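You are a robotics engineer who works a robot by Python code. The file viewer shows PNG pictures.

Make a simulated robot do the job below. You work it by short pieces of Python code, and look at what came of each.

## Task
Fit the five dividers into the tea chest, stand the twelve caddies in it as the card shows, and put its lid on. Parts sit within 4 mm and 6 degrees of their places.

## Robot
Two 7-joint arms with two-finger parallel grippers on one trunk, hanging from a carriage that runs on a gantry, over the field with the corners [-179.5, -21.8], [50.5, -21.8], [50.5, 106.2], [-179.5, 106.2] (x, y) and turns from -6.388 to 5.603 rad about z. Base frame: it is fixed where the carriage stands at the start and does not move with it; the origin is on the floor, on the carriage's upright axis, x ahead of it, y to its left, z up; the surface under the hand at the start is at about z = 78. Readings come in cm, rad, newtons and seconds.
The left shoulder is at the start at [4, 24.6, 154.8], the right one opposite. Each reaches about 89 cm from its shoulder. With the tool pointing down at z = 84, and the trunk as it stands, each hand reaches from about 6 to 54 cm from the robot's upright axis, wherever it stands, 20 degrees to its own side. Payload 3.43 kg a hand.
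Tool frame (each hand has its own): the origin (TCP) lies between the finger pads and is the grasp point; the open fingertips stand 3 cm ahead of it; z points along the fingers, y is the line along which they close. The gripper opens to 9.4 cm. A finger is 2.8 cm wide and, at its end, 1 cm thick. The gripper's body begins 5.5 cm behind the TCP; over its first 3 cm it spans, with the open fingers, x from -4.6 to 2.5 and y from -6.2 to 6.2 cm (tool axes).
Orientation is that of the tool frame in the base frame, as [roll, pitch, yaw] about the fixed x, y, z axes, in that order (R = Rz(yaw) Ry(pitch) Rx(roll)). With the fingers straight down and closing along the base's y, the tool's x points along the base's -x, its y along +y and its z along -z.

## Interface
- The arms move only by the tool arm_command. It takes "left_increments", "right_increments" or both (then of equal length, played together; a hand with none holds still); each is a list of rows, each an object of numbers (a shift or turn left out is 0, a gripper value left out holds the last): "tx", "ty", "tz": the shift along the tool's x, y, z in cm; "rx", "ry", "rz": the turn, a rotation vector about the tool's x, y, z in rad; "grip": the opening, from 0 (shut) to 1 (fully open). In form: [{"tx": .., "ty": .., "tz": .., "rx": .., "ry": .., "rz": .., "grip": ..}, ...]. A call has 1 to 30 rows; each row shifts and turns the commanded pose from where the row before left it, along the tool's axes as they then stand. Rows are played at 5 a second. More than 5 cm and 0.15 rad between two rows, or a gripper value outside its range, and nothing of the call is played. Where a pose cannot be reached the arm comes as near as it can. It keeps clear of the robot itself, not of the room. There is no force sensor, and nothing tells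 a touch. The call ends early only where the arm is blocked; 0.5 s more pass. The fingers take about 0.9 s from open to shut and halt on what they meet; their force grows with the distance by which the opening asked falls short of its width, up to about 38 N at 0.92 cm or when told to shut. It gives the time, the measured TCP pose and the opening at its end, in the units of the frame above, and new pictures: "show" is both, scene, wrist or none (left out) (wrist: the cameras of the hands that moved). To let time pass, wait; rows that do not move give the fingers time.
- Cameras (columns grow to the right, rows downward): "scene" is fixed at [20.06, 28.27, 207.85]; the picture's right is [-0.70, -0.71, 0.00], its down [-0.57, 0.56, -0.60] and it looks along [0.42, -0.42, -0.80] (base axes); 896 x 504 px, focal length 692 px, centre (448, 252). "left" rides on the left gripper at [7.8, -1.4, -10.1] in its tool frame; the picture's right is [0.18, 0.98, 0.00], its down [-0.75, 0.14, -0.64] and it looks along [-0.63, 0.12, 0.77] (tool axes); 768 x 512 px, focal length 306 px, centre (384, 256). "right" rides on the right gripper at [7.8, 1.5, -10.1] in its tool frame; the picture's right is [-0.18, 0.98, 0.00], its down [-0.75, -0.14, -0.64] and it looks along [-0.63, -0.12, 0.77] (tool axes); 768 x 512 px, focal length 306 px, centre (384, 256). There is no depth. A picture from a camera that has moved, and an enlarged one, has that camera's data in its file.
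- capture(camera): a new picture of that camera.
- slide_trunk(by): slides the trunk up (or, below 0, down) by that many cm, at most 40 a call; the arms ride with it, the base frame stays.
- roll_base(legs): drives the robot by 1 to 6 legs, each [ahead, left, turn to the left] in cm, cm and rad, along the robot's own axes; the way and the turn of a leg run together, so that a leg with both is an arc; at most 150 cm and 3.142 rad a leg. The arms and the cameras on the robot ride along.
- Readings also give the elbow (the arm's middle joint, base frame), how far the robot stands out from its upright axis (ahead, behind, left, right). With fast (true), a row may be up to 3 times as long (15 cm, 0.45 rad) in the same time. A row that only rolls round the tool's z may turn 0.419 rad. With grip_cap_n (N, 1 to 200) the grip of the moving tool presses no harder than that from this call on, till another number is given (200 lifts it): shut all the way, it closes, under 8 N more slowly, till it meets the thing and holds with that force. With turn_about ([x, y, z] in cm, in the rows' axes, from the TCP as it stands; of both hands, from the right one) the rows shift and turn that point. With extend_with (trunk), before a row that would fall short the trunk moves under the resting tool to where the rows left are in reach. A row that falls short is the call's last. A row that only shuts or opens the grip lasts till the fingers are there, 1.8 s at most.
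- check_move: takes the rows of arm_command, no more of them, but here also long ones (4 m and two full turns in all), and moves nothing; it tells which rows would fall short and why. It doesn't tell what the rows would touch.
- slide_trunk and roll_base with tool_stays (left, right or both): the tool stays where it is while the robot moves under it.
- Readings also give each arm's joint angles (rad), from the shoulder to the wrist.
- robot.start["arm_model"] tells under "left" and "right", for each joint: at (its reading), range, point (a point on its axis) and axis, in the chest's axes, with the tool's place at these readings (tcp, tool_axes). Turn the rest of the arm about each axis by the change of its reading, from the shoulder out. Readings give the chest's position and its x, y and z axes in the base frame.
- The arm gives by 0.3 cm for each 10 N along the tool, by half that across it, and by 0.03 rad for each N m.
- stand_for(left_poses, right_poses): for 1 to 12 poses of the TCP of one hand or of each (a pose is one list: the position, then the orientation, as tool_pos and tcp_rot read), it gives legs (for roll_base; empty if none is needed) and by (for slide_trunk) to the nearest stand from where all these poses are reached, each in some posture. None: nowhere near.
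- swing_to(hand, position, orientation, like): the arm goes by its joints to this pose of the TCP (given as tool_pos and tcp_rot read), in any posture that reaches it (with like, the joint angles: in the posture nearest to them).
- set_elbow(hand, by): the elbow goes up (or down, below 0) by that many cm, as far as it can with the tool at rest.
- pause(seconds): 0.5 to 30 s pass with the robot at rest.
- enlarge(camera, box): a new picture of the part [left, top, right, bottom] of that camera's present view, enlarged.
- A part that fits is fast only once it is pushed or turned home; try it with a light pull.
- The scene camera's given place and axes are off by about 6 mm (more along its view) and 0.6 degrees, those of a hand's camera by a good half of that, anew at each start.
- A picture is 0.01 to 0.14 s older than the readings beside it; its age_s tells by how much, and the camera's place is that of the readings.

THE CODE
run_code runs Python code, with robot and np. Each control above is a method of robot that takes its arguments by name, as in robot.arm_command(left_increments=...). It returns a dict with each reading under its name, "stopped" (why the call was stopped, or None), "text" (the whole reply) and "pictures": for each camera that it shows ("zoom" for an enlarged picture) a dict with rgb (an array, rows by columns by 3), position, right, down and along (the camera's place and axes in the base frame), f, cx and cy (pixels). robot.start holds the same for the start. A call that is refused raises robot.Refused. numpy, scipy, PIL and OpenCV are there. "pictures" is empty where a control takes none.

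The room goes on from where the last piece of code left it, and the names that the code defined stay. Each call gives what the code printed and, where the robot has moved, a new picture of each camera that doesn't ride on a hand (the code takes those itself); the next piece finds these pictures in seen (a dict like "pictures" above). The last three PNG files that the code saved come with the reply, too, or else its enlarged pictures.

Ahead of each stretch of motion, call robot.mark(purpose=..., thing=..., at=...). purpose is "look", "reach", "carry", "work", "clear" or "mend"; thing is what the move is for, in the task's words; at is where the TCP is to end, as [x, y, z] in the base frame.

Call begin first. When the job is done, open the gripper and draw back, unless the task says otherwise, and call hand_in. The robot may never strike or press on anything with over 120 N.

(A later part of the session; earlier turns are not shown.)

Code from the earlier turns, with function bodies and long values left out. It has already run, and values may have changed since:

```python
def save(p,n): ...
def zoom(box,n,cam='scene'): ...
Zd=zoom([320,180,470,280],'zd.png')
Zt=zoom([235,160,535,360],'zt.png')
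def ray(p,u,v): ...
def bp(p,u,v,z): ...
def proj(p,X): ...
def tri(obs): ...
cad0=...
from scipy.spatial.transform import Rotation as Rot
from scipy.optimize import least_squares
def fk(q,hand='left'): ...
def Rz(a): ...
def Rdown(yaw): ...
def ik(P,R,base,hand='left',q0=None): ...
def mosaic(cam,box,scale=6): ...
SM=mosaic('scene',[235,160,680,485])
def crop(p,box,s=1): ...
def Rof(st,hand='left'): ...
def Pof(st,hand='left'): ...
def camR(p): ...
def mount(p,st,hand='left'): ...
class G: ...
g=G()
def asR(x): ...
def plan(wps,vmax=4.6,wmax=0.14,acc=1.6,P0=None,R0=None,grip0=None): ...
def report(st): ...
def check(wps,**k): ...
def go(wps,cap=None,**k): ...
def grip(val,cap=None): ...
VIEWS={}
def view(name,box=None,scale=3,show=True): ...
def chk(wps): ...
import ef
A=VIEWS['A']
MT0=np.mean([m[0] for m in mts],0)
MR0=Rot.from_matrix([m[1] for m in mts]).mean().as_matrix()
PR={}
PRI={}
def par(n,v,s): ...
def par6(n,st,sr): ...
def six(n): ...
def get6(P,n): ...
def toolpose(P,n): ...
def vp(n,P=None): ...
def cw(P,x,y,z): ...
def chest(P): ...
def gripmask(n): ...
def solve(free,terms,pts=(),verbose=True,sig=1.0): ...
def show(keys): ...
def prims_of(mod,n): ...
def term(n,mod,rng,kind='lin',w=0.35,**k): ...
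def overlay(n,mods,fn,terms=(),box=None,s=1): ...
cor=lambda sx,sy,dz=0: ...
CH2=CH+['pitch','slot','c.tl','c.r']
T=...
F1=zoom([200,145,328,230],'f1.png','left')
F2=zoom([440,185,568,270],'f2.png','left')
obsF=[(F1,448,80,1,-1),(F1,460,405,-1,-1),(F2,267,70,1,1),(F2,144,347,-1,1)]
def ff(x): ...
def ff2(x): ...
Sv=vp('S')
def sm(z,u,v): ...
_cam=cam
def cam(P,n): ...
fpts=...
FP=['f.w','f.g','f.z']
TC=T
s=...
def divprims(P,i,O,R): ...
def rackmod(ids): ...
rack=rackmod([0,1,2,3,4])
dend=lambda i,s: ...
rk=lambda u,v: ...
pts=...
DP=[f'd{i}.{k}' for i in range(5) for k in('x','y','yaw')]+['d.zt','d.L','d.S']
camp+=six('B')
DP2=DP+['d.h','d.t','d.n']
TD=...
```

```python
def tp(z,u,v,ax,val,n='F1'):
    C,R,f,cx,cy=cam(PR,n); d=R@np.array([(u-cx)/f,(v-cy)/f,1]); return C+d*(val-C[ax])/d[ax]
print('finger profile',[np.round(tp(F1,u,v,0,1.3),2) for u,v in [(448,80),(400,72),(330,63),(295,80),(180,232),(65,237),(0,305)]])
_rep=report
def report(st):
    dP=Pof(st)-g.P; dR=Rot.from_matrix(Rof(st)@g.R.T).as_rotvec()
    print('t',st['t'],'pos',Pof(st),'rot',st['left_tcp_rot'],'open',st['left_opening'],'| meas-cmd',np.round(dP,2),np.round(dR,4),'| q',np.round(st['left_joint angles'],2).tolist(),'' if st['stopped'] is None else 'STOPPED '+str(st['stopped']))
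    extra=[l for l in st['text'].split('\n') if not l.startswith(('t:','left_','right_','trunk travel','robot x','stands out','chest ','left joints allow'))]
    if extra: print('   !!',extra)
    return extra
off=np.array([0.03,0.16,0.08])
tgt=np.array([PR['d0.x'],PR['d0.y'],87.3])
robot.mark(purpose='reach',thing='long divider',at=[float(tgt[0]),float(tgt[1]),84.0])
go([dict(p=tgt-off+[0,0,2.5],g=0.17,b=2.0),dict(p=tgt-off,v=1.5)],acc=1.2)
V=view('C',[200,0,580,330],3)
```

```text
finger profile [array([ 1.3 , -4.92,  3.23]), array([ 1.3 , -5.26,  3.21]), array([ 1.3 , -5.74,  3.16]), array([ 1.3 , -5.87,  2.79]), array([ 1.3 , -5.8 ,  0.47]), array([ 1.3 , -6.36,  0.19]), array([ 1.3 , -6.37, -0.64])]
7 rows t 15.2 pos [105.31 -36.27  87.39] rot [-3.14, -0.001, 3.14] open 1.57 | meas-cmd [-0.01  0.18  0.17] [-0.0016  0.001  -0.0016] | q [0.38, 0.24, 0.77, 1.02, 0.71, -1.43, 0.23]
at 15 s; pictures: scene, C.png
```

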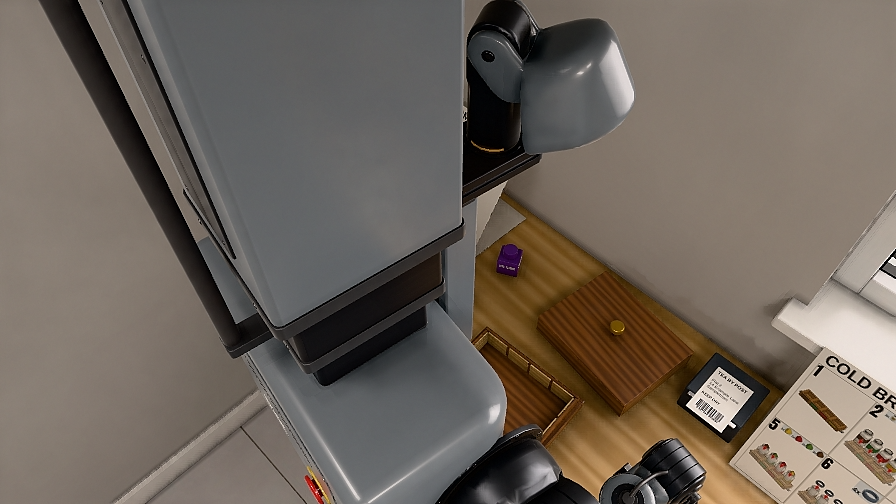

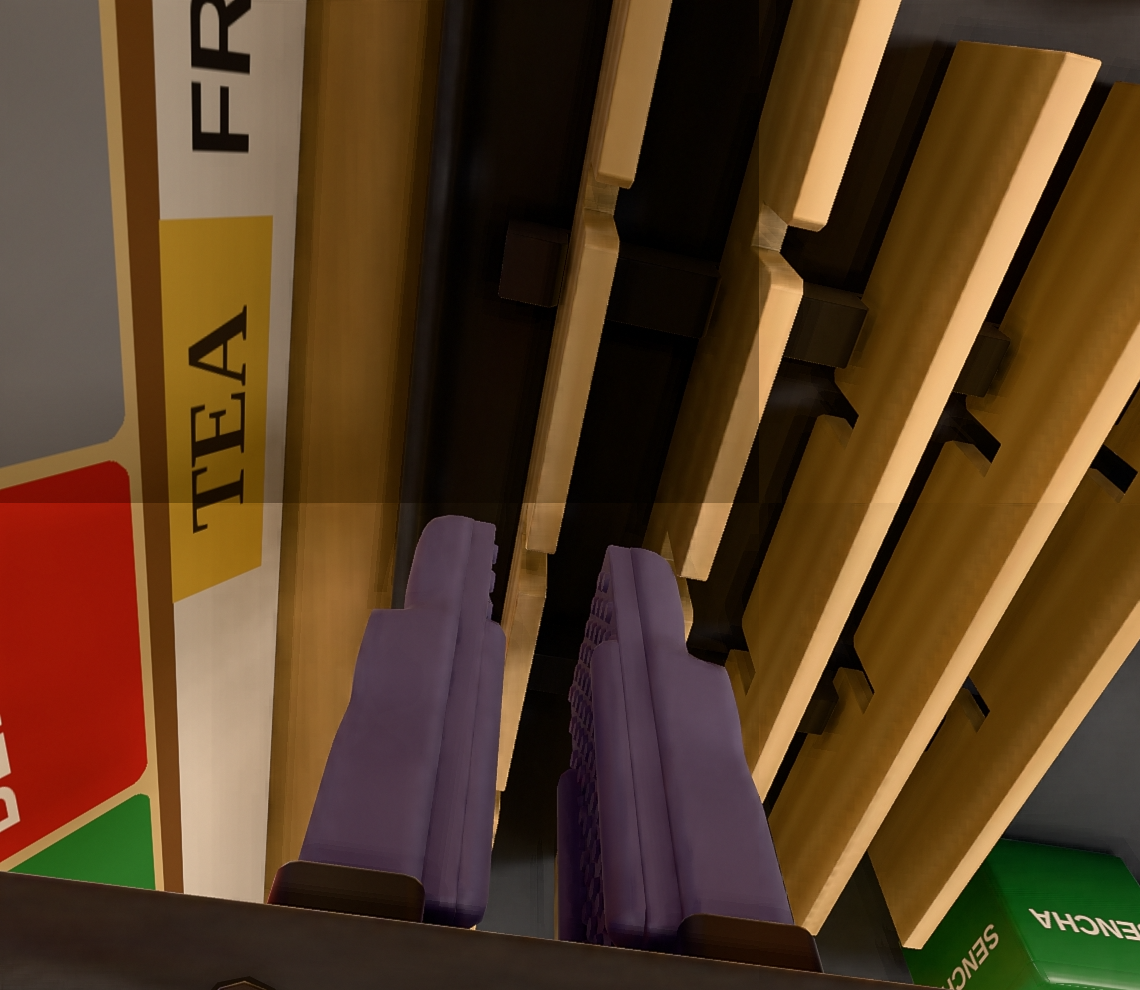

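```python
cam(PR,'C')
def locate(n,mods,rngs=(0.2,0.1,0.06),extra=(),verbose=False,sig=1.0):
    cam(PR,n)
    for rng in rngs:
        T=sum([term(n,m,rng,k) for m,k in mods],[]); solve(six(n)+list(extra),T,verbose=verbose or rng==rngs[-1],sig=sig)
    p,R=toolpose(PR,n); print(n,'tool',np.round(p,3),'rot-vs-cmd',np.round(Rot.from_matrix(R@VIEWS[n]['cR'].T).as_rotvec(),4),'pos-vs-cmd',np.round(p-VIEWS[n]['cP'],3),'delta',np.round([PR[k] for k in six(n)],4))
    return T
TCv=locate('C',[(rack,'lab')])
camp+=six('C'); TD+=TCv
solve(CH2+camp+FP+DP2,TC+TD,fpts)
show(DP2); show(CH2); show(six('mount')+FP); show(six('C'))
p,R=toolpose(PR,'C'); print(p, p-g.P, Rot.from_matrix(R@g.R.T).as_rotvec())
overlay('C',[rack],'oC.png',TD)
```

```text
[('C', 584, 0.34)] []
C tool [105.328 -36.28   87.32 ] rot-vs-cmd [-0.0012  0.001  -0.0015] pos-vs-cmd [0.007 0.171 0.1  ] delta [ 0.018  -0.0104 -0.0697  0.0004  0.      0.0001]
   [('A', 639, 0.13), ('L0', 341, 0.12), ('S', 480, 0.09), ('R0', 534, 0.13), ('B', 1104, 0.15), ('S', 1075, 0.06), ('C', 584, 0.22)] [[-0.1, 1.4], [-0.2, 1.1], [1.6, -1.0], [-1.4, -1.8]]
d0.x=105.3414(0.080), d0.y=-36.2807(0.035), d0.yaw=0.0007(0.001), d1.x=105.3394(0.080), d1.y=-33.5828(0.035), d1.yaw=0.0007(0.001), d2.x=105.3340(0.081), d2.y=-30.8837(0.035), d2.yaw=0.0007(0.001), d3.x=105.3417(0.082), d3.y=-28.1854(0.035), d3.yaw=0.0006(0.001), d4.x=105.3395(0.081), d4.y=-25.4899(0.036), d4.yaw=0.0006(0.001), d.zt=82.9469(0.128), d.L=21.9538(0.046), d.S=16.4747(0.037), d.h=3.9757(0.016), d.t=0.4899(0.004), d.n=0.8253(0.027)
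c.x=55.0385(0.076), c.y=-20.6190(0.037), c.yaw=0.0489(0.001), c.zt=83.0435(0.138), c.hl=3.8753(0.027), c.a=10.7562(0.016), c.b=8.0085(0.014), pitch=5.5057(0.011), slot=0.6250(0.016), c.tl=0.2863(0.013), c.r=0.0509(0.018)
mount.tx=-0.2250(0.069), mount.ty=0.2524(0.020), mount.tz=0.1594(0.123), mount.rx=-0.0009(0.001), mount.ry=-0.0027(0.001), mount.rz=-0.0063(0.001), f.w=1.3997(0.012), f.g=4.8541(0.045), f.z=2.9954(0.049)
C.tx=0.0036(0.034), C.ty=0.0001(0.033), C.tz=-0.0339(0.033), C.rx=0.0003(0.001), C.ry=0.0000(0.001), C.rz=0.0000(0.001)
[105.3136 -36.2699  87.3561] [-0.0079  0.1817  0.1361] [-0.0013  0.001  -0.0016]
at 15 s; pictures: oC.png
```

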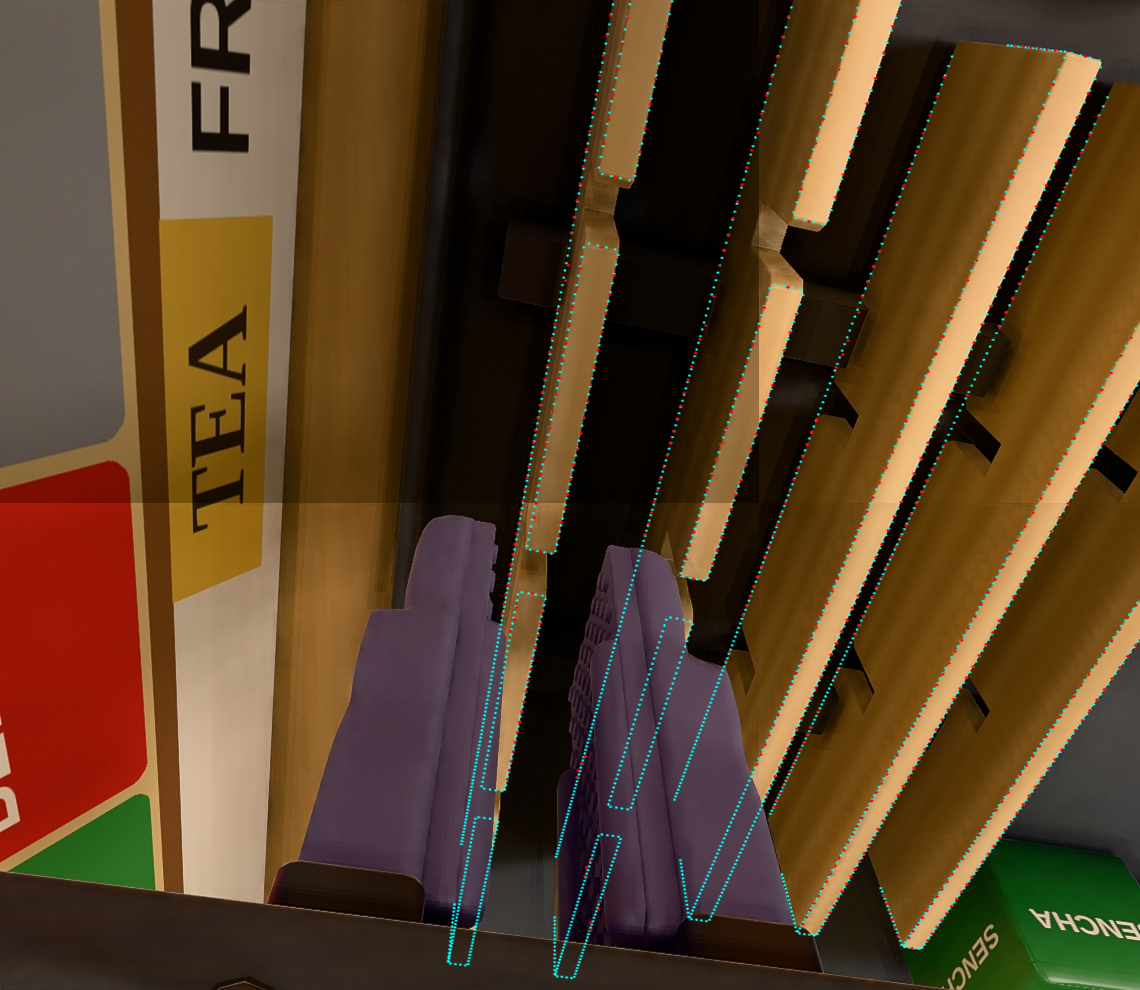

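```python
go([dict(p=g.P+[0.03,-0.01,-3.4],v=1.5)])
grip(0.0)
V=view('D',[200,0,580,330],3)
```

```text
4 rows t 16.5 pos [105.48 -36.47  83.93] rot [-3.139, 0.001, 3.14] open 1.57 | meas-cmd [ 0.13 -0.01  0.11] [-0.0026 -0.001  -0.0016] | q [0.43, 0.25, 0.85, 0.88, 0.63, -1.29, 0.26] 
t 17.6 pos [105.42 -36.45  83.84] rot [-3.141, 0.001, -3.141] open 0.42 | meas-cmd [0.07 0.01 0.02] [-0.0006 -0.001   0.0006] | q [0.43, 0.25, 0.85, 0.88, 0.63, -1.29, 0.26]
at 18 s; pictures: scene, D.png
```

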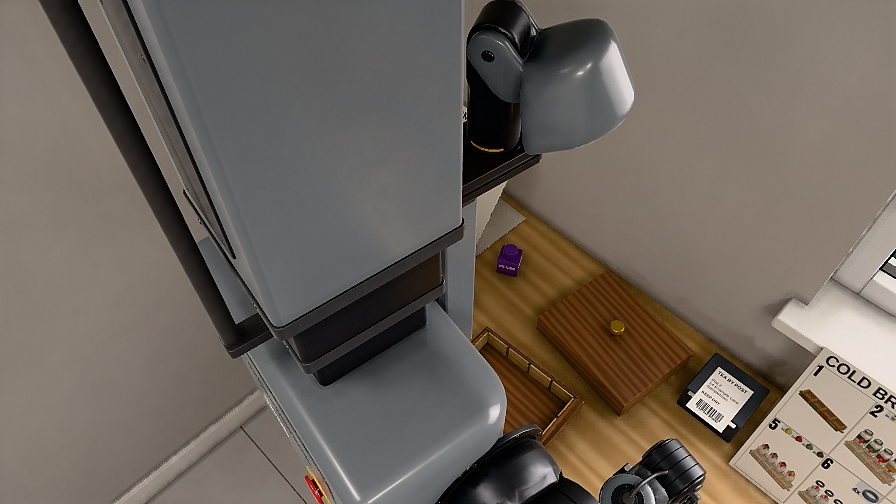

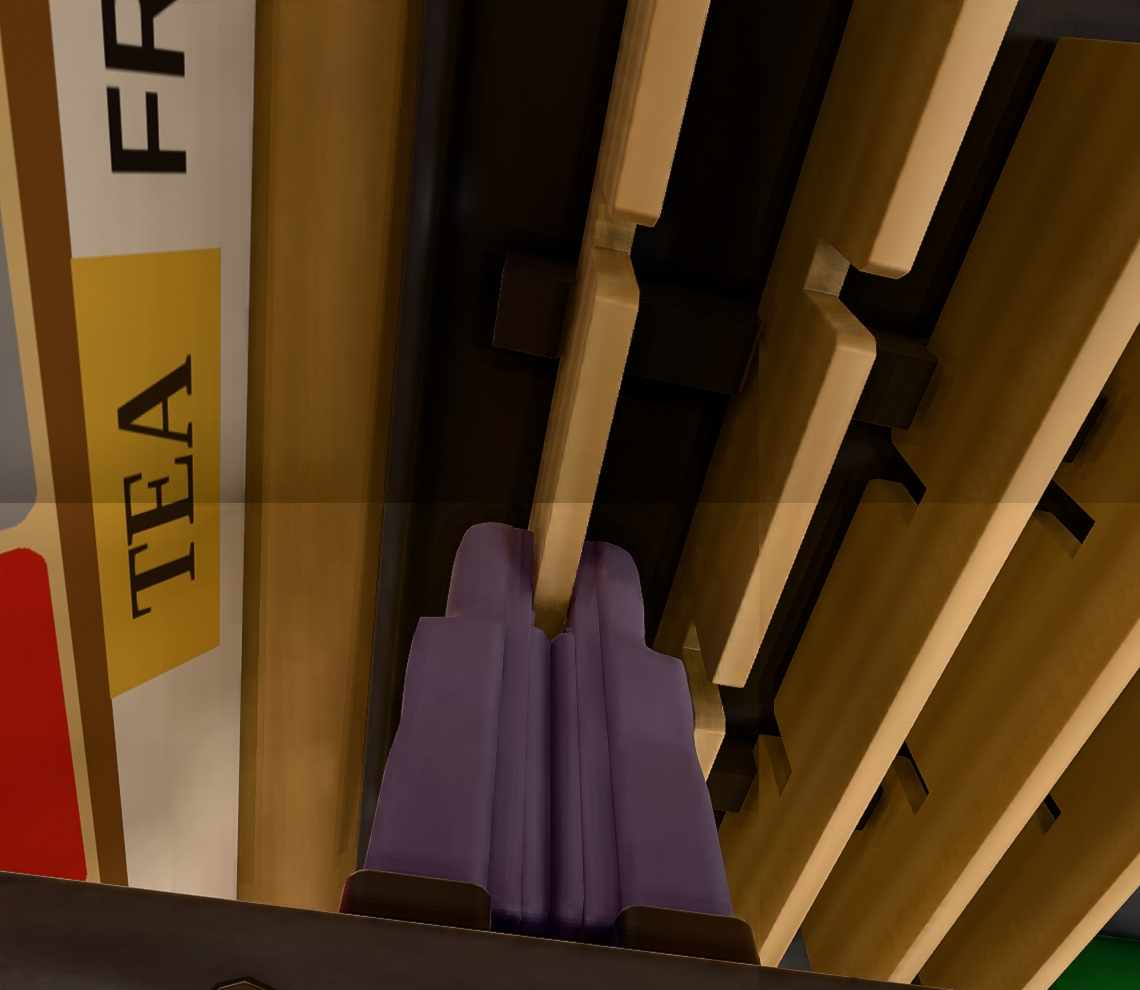

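```python
def heldmod(i,tag):
    for k,v,s in [('tx',0,.3),('ty',0,.1),('tz',1.0,.3),('rx',0,.02),('ry',0,.02),('rz',0,.02)]:
        if tag+'.'+k not in PR: par(tag+'.'+k,v,s)
    def mod(P,n):
        p,R=toolpose(P,n); t,dR=get6(P,tag); return divprims(P,i,p+R@t,R@dR@np.diag([1,-1,-1.]))
    mod.perview=True; return mod
rack1=rackmod([1,2,3,4])
TDv=locate('D',[(rack1,'lab')])
H0=heldmod(0,'h0')
for rng in (0.25,0.12,0.06):
    TH=term('D',H0,rng,'lab'); solve(six('h0'),TH)
show(six('h0'))
p,R=toolpose(PR,'D'); t,dR=get6(PR,'h0'); print('divider top centre',p+R@t, Rot.from_matrix(R@dR@Rdown(np.pi).T).as_rotvec())
overlay('D',[rack1,H0],'oD.png',TDv+TH)
for P_,R_,st in g.log: print(P_,Pof(st)-P_,st['left_joint angles'],st['chest position'],st['robot x, y, heading'])
```

```text
[('D', 305, 0.3)] []
D tool [105.456 -36.318  83.912] rot-vs-cmd [-0.0005 -0.0009  0.0003] pos-vs-cmd [0.105 0.144 0.092] delta [ 0.0362  0.1321  0.0716  0.0001  0.0001 -0.0003]
   [('D', 71, 0.11)] []
   [('D', 70, 0.1)] []
   [('D', 67, 0.12)] []
h0.tx=0.0676(0.044), h0.ty=-0.0009(0.023), h0.tz=1.0858(0.185), h0.rx=0.0025(0.003), h0.ry=-0.0024(0.019), h0.rz=-0.0002(0.003)
divider top centre [105.3895 -36.3193  82.8258] [-0.003  -0.0033  0.0004]
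[ 48.5 -21.5  97. ] [0.17 0.06 0.06] [0.169, 0.215, -1.007, 1.899, 0.841, -1.918, 1.92] [50.24, 11.54, 142.78] [50.23, 11.7, -1.728]
[100. -33.  96.] [-0.02  0.24  0.1 ] [0.082, 0.291, 0.457, 1.541, 0.908, -1.854, 0.347] [50.24, 11.54, 142.79] [50.23, 11.7, -1.728]
[105.3214 -36.4516  87.22  ] [-0.0114  0.1816  0.17  ] [0.379, 0.243, 0.766, 1.025, 0.709, -1.426, 0.232] [50.24, 11.54, 142.79] [50.23, 11.7, -1.728]
[105.3514 -36.4616  83.82  ] [ 0.1286 -0.0084  0.11  ] [0.429, 0.248, 0.846, 0.878, 0.627, -1.292, 0.258] [50.24, 11.54, 142.79] [50.23, 11.7, -1.728]
at 18 s; pictures: oD.png
```

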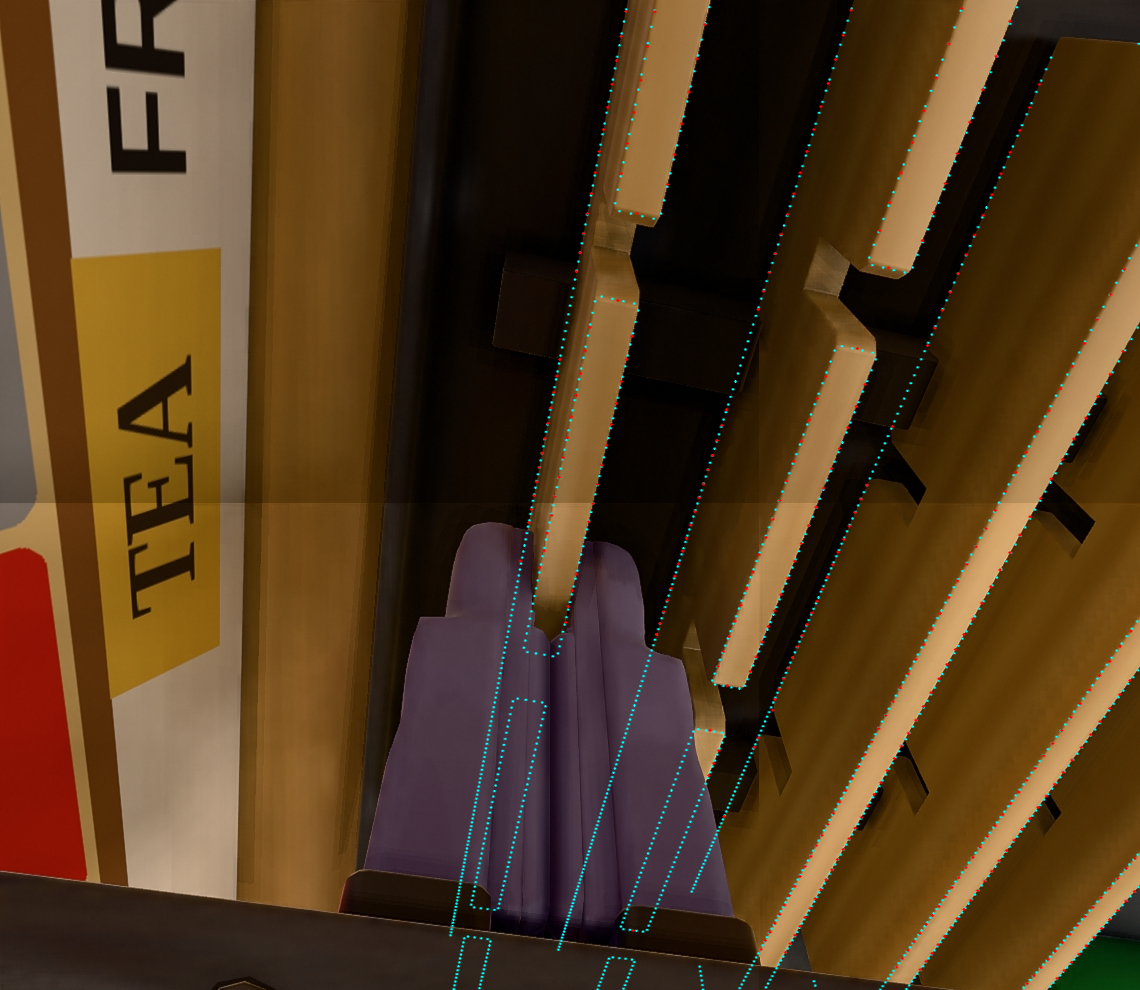

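```python
for n in('A','B','C','D','L0','L1','L2'):
    for k in 'xyz': PRI[n+'.t'+k]=(0.,0.08)
camp+=six('D'); TD+=TDv
solve(CH2+camp+FP+DP2,TC+TD,fpts); show(CH2); show(six('mount')+FP); show(DP2)
for n in 'ABCD':
    p,R=toolpose(PR,n); print(n,np.round(p-VIEWS[n]['cP'],3),np.round(Rot.from_matrix(R@VIEWS[n]['cR'].T).as_rotvec(),4))
def loc(X): return ef.Rz(-PR['c.yaw'])@(np.array(X)-[PR['c.x'],PR['c.y'],0])
save(crop(SM,[1900,1350,2130,1550],4),'c1.png'); save(crop(A,[340,0,570,200],4),'c2.png'); save(crop(SM,[1620,1720,1850,1920],4),'c3.png')
```

```text
[('A', 639, 0.13), ('L0', 341, 0.11), ('S', 480, 0.09), ('R0', 534, 0.13), ('B', 1104, 0.16), ('S', 1075, 0.07), ('C', 584, 0.16), ('D', 305, 0.22)] [[-0.2, 1.5], [-0.2, 1.2], [1.6, -1.1], [-1.3, -2.0]]
c.x=55.0275(0.083), c.y=-20.6310(0.053), c.yaw=0.0487(0.001), c.zt=83.0503(0.155), c.hl=3.8752(0.027), c.a=10.7523(0.021), c.b=8.0070(0.017), pitch=5.5041(0.012), slot=0.6255(0.016), c.tl=0.2864(0.013), c.r=0.0509(0.018)
mount.tx=-0.2287(0.069), mount.ty=0.2503(0.021), mount.tz=0.1546(0.123), mount.rx=-0.0011(0.001), mount.ry=-0.0023(0.001), mount.rz=-0.0061(0.001), f.w=1.3997(0.012), f.g=4.8549(0.045), f.z=2.9954(0.049)
d0.x=105.3313(0.088), d0.y=-36.3160(0.046), d0.yaw=0.0006(0.001), d1.x=105.3283(0.087), d1.y=-33.6186(0.045), d1.yaw=0.0006(0.001), d2.x=105.3255(0.088), d2.y=-30.9189(0.045), d2.yaw=0.0006(0.001), d3.x=105.3334(0.089), d3.y=-28.2198(0.046), d3.yaw=0.0004(0.001), d4.x=105.3314(0.088), d4.y=-25.5234(0.047), d4.yaw=0.0004(0.001), d.zt=82.9153(0.132), d.L=21.9548(0.050), d.S=16.4760(0.039), d.h=3.9777(0.015), d.t=0.4867(0.003), d.n=0.8250(0.021)
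A [0.186 0.05  0.052] [-0.0002  0.0007  0.0003]
B [-0.029  0.212  0.098] [ 0.0016  0.001  -0.0017]
C [-0.015  0.146  0.101] [-0.0013  0.001  -0.0015]
D [0.102 0.109 0.059] [-0.0006 -0.0009  0.0004]
at 18 s; pictures: c1.png, c2.png, c3.png
```

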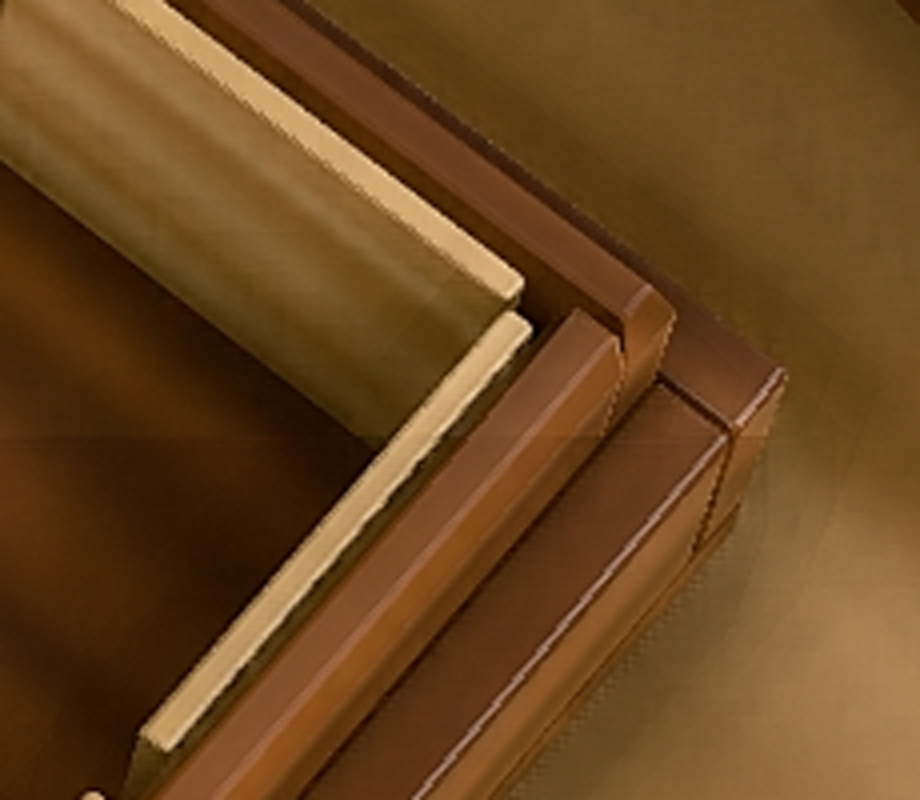

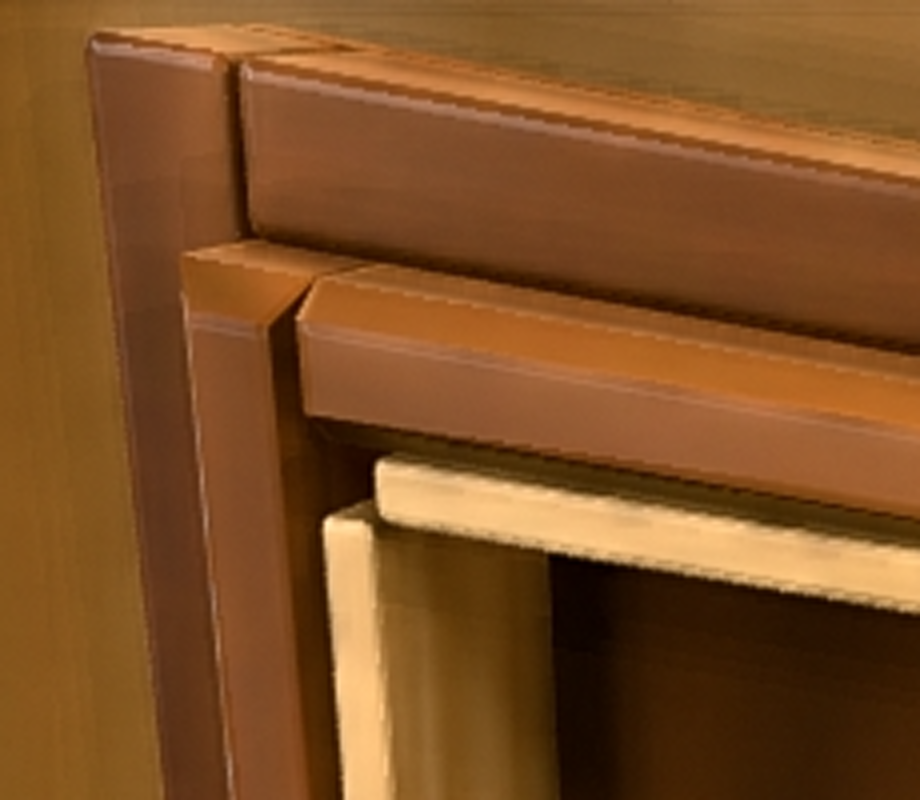

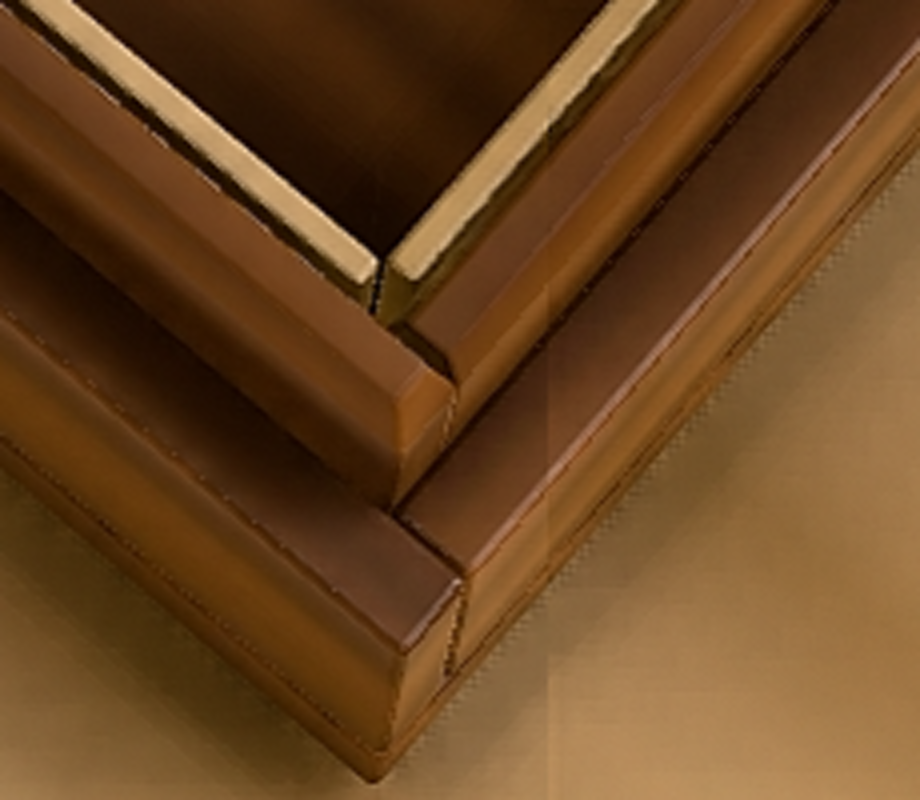

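```python
Sv=vp('S'); Av=vp('A')
c1=lambda u,v:(Sv,1900+u/4,1350+v/4); c2=lambda u,v:(Av,340+u/4,v/4)
for nm,a,b in [('rim top outer',(648,287),(190,322)),('rim top inner',(622,317),(266,331)),('bevel low',(674,315),(183,255)),('ledge corner',(784,370),(90,35)),('ledge inner',(660,378),(250,232)),('endwall top in',(578,309),(305,414)),('endwall top out',(617,338),(300,320))]:
    X,e=tri([c1(*a),c2(*b)]); print(nm,np.round(loc(X),2),e)
print('table z', [np.round(loc(bp(Sv,1620+375/4,1720+782/4,z)),2) for z in (78,78.3,78.6)], np.round(loc(bp(Sv,1620+403/4,1720+650/4,81.2)),2))
names=list(cad0)
ontable=('assam','mint','plum')
for n,v,s in [('k.w',4.5,.3),('k.hb',4.6,.5),('k.hc',1.6,.4),('k.rc',1.5,.2),('k.r',0.2,.1),('k.r2',0.12,.1),('k.z0',78.95,.3),('k.z1',78.4,.4)]: par(n,v,s)
yaw0=dict(lemon=0.3,berry=0.1,smoky=0.15,sencha=0.1,ceylon=0.1,chai=0.15,white=0.1,rose=0.05,oolong=0.0,assam=0.6,mint=0.5,plum=0.55)
for k,(u,v) in cad0.items():
    X=bp(Sv,*sm(Zt,u,v),84.6 if k in ontable else 85.1); par(k+'.x',X[0],1); par(k+'.y',X[1],1); par(k+'.yaw',yaw0[k] if k in ontable else -yaw0[k],0.5)
def cadprims(P,O,R):
    w,hb,hc=P['k.w'],P['k.hb'],P['k.hc']
    return [dict(c=O+R@[0,0,hb/2],R=R,h=[w/2,w/2,hb/2],r=P['k.r']),dict(k='cyl',c=O+R@[0,0,hb+hc/2],R=R,h=[P['k.rc'],P['k.rc'],hc/2],r=P['k.r2'])]
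def cadmod(ks): return lambda P: sum([cadprims(P,np.array([P[k+'.x'],P[k+'.y'],P['k.z1' if k in ontable else 'k.z0']]),ef.Rz(P[k+'.yaw'])) for k in ks],[])
cads=cadmod(names)
overlay('S',[cads],'oS.png',box=[80,80,1800,1200])
```

```text
rim top outer [-11.48  -8.92  82.96] [[0.0, 0.0], [0.0, 0.1]]
rim top inner [-11.52  -8.46  83.18] [[0.1, 0.0], [0.1, 0.2]]
bevel low [-11.73  -9.03  82.61] [[0.2, 0.0], [0.2, 0.3]]
ledge corner [-12.52  -9.72  81.6 ] [[0.5, 0.0], [0.5, 0.8]]
ledge inner [-11.8   -8.98  81.61] [[-0.0, -0.0], [-0.0, -0.1]]
endwall top in [-11.19  -8.33  83.07] [[-0.2, -0.1], [-0.1, -0.4]]
endwall top out [-11.6   -8.28  83.19] [[0.0, 0.0], [0.0, 0.0]]
table z [array([-12.42,   9.58,  78.  ]), array([-12.47,   9.68,  78.3 ]), array([-12.51,   9.77,  78.6 ])] [-12.44   9.66  81.2 ]
at 18 s; pictures: oS.png
```

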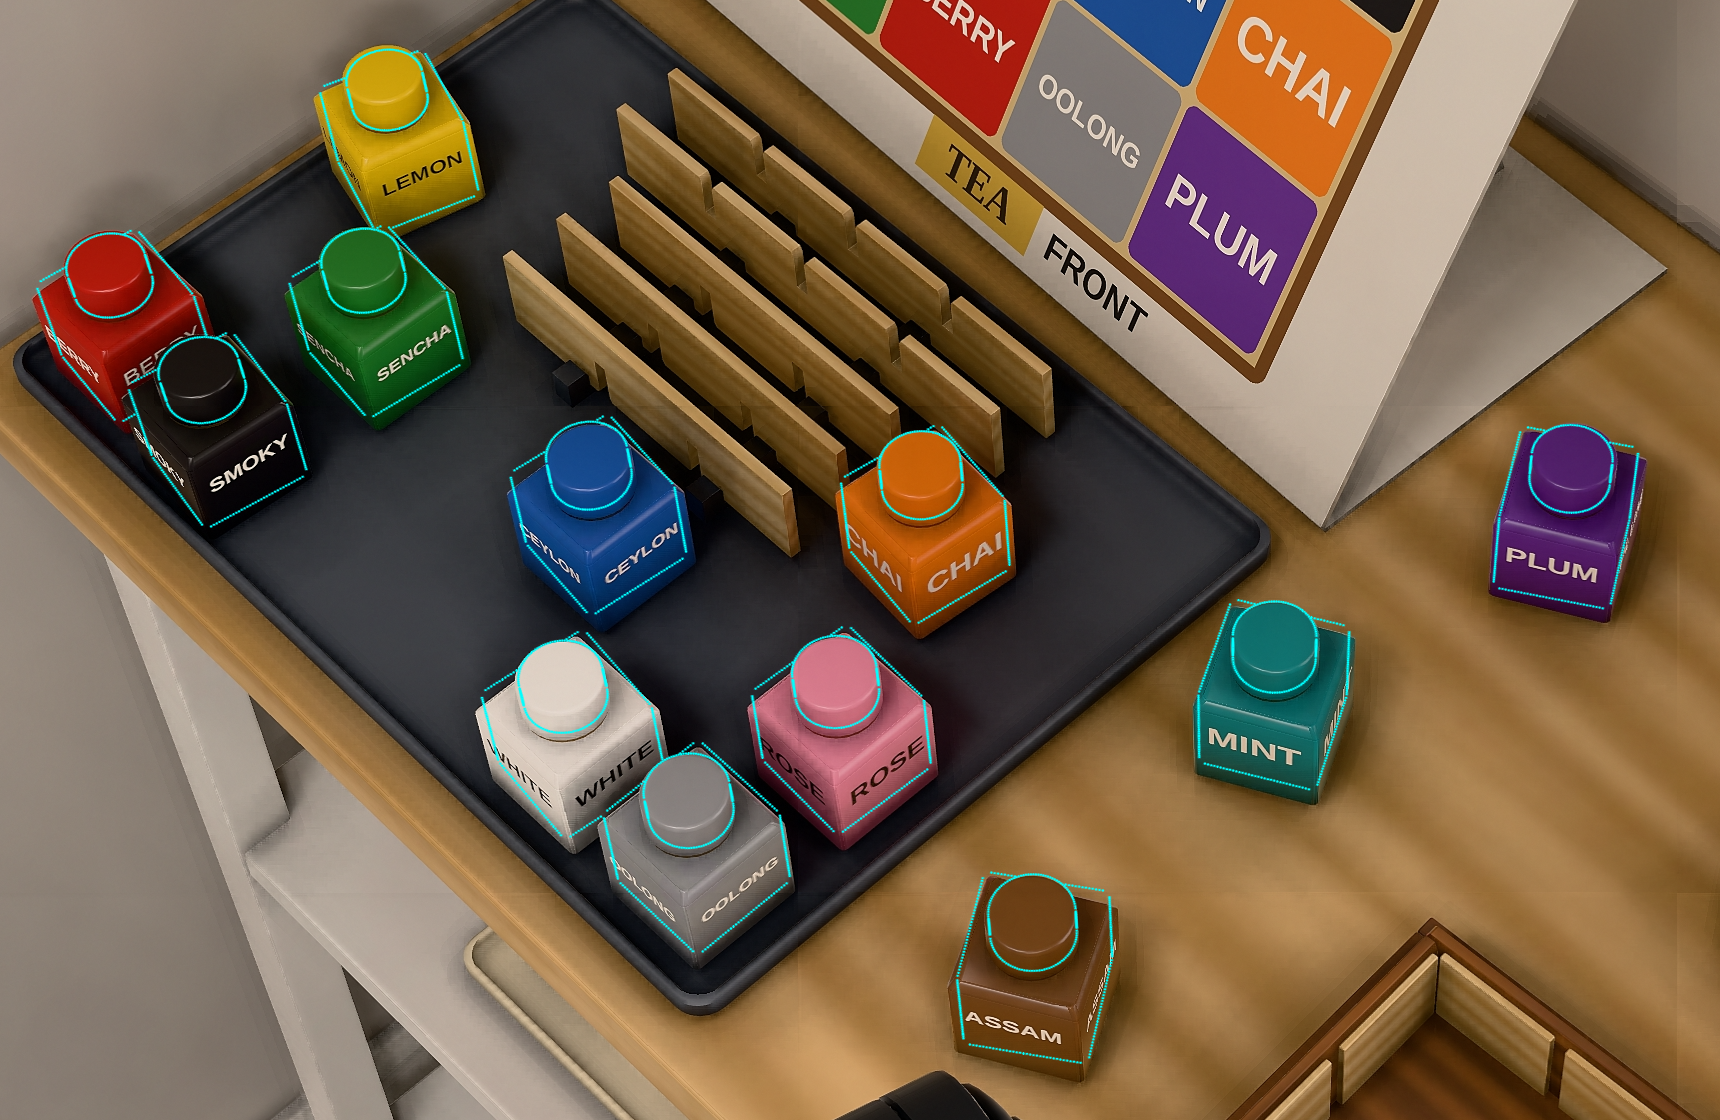

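```python
PR['c.rim']=0.05; PR['c.wt']=0.7
for n,v in [('k.w',4.75),('k.hb',4.8),('k.hc',1.8),('k.rc',1.52),('k.z0',78.93),('k.z1',78.4)]: par(n,v,0.3)
for k,(u,v) in cad0.items():
    X=bp(Sv,*sm(Zt,u,v),85.0 if k in ontable else 85.5); PR[k+'.x'],PR[k+'.y']=X[0],X[1]
KP=[f'{k}.{a}' for k in names for a in('x','y','yaw')]; KD=['k.w','k.hb','k.hc','k.rc','k.r','k.r2']
def occ(): return rack(PR)
for rng in(0.35,0.25,0.15,0.1):
    TK=term('S',cads,rng,'lab',occ=occ()); solve(KP+KD,TK)
show(KD); show(KP)
for n in('L1','L2'): camp+=six(n)
for rng in(0.45,0.3,0.15,0.1):
    TK=sum([term(n,cads,rng if n!='S' else 0.1,'lab',occ=occ(),w=0.25) for n in('S','B','L0','L1','L2')],[]); solve(KP+KD+['k.z0','k.z1']+camp+CH2+FP+DP2,TK+TC+TD,fpts)
show(KD+['k.z0','k.z1']); show(KP); show(CH2); show(six('mount')+FP); show(DP2[:3]+DP2[15:])
overlay('S',[cads],'oS.png',TK,box=[80,80,1800,1200]); overlay('B',[cads],'oB.png',TK,box=[600,0,1530,990]); overlay('L1',[cads],'oL1.png',TK,box=[900,0,1440,560],s=1.5)
```

```text
[('S', 1724, 0.37)] []
   [('S', 1599, 0.22)] []
   [('S', 1590, 0.21)] []
   [('S', 1566, 0.19)] []
k.w=4.7730(0.029), k.hb=4.6743(0.042), k.hc=2.1819(0.053), k.rc=1.5902(0.007), k.r=0.2014(0.058), k.r2=0.3472(0.043)
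lemon.x=122.2314(0.029), lemon.y=-26.7172(0.018), lemon.yaw=-0.2264(0.012), berry.x=122.1335(0.032), berry.y=-13.2453(0.016), berry.yaw=0.0049(0.014), smoky.x=115.5271(0.027), smoky.y=-12.6287(0.018), smoky.yaw=-0.0546(0.014), sencha.x=115.3597(0.026), sencha.y=-20.2355(0.016), sencha.yaw=0.0039(0.014), ceylon.x=101.7968(0.023), ceylon.y=-20.2413(0.016), ceylon.yaw=0.0051(0.014), chai.x=92.9155(0.022), chai.y=-28.6281(0.018), chai.yaw=-0.0824(0.015), white.x=95.0166(0.024), white.y=-13.2568(0.015), white.yaw=0.0064(0.014), rose.x=88.2314(0.020), rose.y=-20.2479(0.016), rose.yaw=0.0029(0.014), oolong.x=88.2361(0.020), oolong.y=-13.2594(0.015), oolong.yaw=0.0050(0.012), assam.x=76.3928(0.019), assam.y=-18.5548(0.018), assam.yaw=0.5136(0.012), mint.x=78.5233(0.019), mint.y=-32.6088(0.020), mint.yaw=0.4785(0.011), plum.x=76.3577(0.019), plum.y=-46.1653(0.023), plum.yaw=0.4921(0.011)
   [('S', 1562, 0.22), ('B', 442, 0.37), ('L0', 202, 0.25), ('L1', 214, 0.3), ('L2', 148, 0.54), ('A', 639, 0.11), ('L0', 341, 0.1), ('S', 480, 0.07), ('R0', 534, 0.13), ('B', 1104, 0.16), ('S', 1075, 0.07), ('C', 584, 0.17), ('D', 305, 0.22)] [[-0.3, 1.4], [-0.2, 1.6], [1.8, -1.8], [-1.3, -2.1]]
   [('S', 1577, 0.22), ('B', 462, 0.29), ('L0', 198, 0.22), ('L1', 216, 0.28), ('L2', 148, 0.5), ('A', 639, 0.11), ('L0', 341, 0.1), ('S', 480, 0.08), ('R0', 534, 0.13), ('B', 1104, 0.16), ('S', 1075, 0.07), ('C', 584, 0.17), ('D', 305, 0.22)] [[-0.4, 1.4], [-0.2, 1.6], [1.8, -1.8], [-1.3, -2.1]]
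   [('S', 1577, 0.22), ('B', 465, 0.28), ('L0', 189, 0.2), ('L1', 213, 0.27), ('L2', 149, 0.49), ('A', 639, 0.11), ('L0', 341, 0.1), ('S', 480, 0.08), ('R0', 534, 0.13), ('B', 1104, 0.16), ('S', 1075, 0.07), ('C', 584, 0.17), ('D', 305, 0.22)] [[-0.4, 1.4], [-0.2, 1.6], [1.8, -1.8], [-1.3, -2.1]]
   [('S', 1579, 0.22), ('B', 461, 0.26), ('L0', 189, 0.21), ('L1', 211, 0.26), ('L2', 147, 0.49), ('A', 639, 0.11), ('L0', 341, 0.1), ('S', 480, 0.08), ('R0', 534, 0.13), ('B', 1104, 0.16), ('S', 1075, 0.07), ('C', 584, 0.17), ('D', 305, 0.22)] [[-0.3, 1.4], [-0.2, 1.6], [1.8, -1.8], [-1.3, -2.1]]
k.w=4.7889(0.022), k.hb=4.7022(0.039), k.hc=2.1509(0.051), k.rc=1.5899(0.007), k.r=0.2311(0.044), k.r2=0.3265(0.043), k.z0=78.6402(0.097), k.z1=78.1965(0.130)
lemon.x=122.4488(0.084), lemon.y=-26.8066(0.057), lemon.yaw=-0.2279(0.014), berry.x=122.3616(0.089), berry.y=-13.3199(0.061), berry.yaw=0.0060(0.019), smoky.x=115.7426(0.081), smoky.y=-12.6979(0.059), smoky.yaw=-0.0548(0.020), sencha.x=115.5816(0.076), sencha.y=-20.3188(0.053), sencha.yaw=0.0020(0.015), ceylon.x=101.9880(0.062), ceylon.y=-20.3142(0.045), ceylon.yaw=0.0042(0.012), chai.x=93.1035(0.055), chai.y=-28.7096(0.039), chai.yaw=-0.0855(0.010), white.x=95.1998(0.058), white.y=-13.3182(0.046), white.yaw=0.0035(0.011), rose.x=88.4144(0.053), rose.y=-20.3143(0.043), rose.yaw=0.0001(0.008), oolong.x=88.4127(0.057), oolong.y=-13.3163(0.046), oolong.yaw=0.0026(0.015), assam.x=76.5209(0.071), assam.y=-18.5826(0.044), assam.yaw=0.5138(0.016), mint.x=78.6473(0.071), mint.y=-32.6422(0.050), mint.yaw=0.4776(0.010), plum.x=76.4765(0.069), plum.y=-46.2079(0.064), plum.yaw=0.4946(0.010)
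c.x=55.1113(0.052), c.y=-20.6012(0.044), c.yaw=0.0483(0.001), c.zt=82.9791(0.118), c.hl=3.8724(0.027), c.a=10.7479(0.018), c.b=8.0028(0.015), pitch=5.5013(0.011), slot=0.6250(0.016), c.tl=0.2856(0.012), c.r=0.0506(0.018)
mount.tx=-0.2762(0.046), mount.ty=0.2601(0.016), mount.tz=0.2353(0.080), mount.rx=-0.0013(0.001), mount.ry=-0.0029(0.001), mount.rz=-0.0057(0.001), f.w=1.3922(0.010), f.g=4.8194(0.028), f.z=2.9773(0.048)
d0.x=105.3825(0.065), d0.y=-36.2963(0.043), d0.yaw=0.0001(0.001), d.zt=82.8593(0.093), d.L=21.9424(0.048), d.S=16.4671(0.038), d.h=3.9727(0.014), d.t=0.4863(0.003), d.n=0.8248(0.021)
at 18 s; pictures: oS.png, oB.png, oL1.png
```

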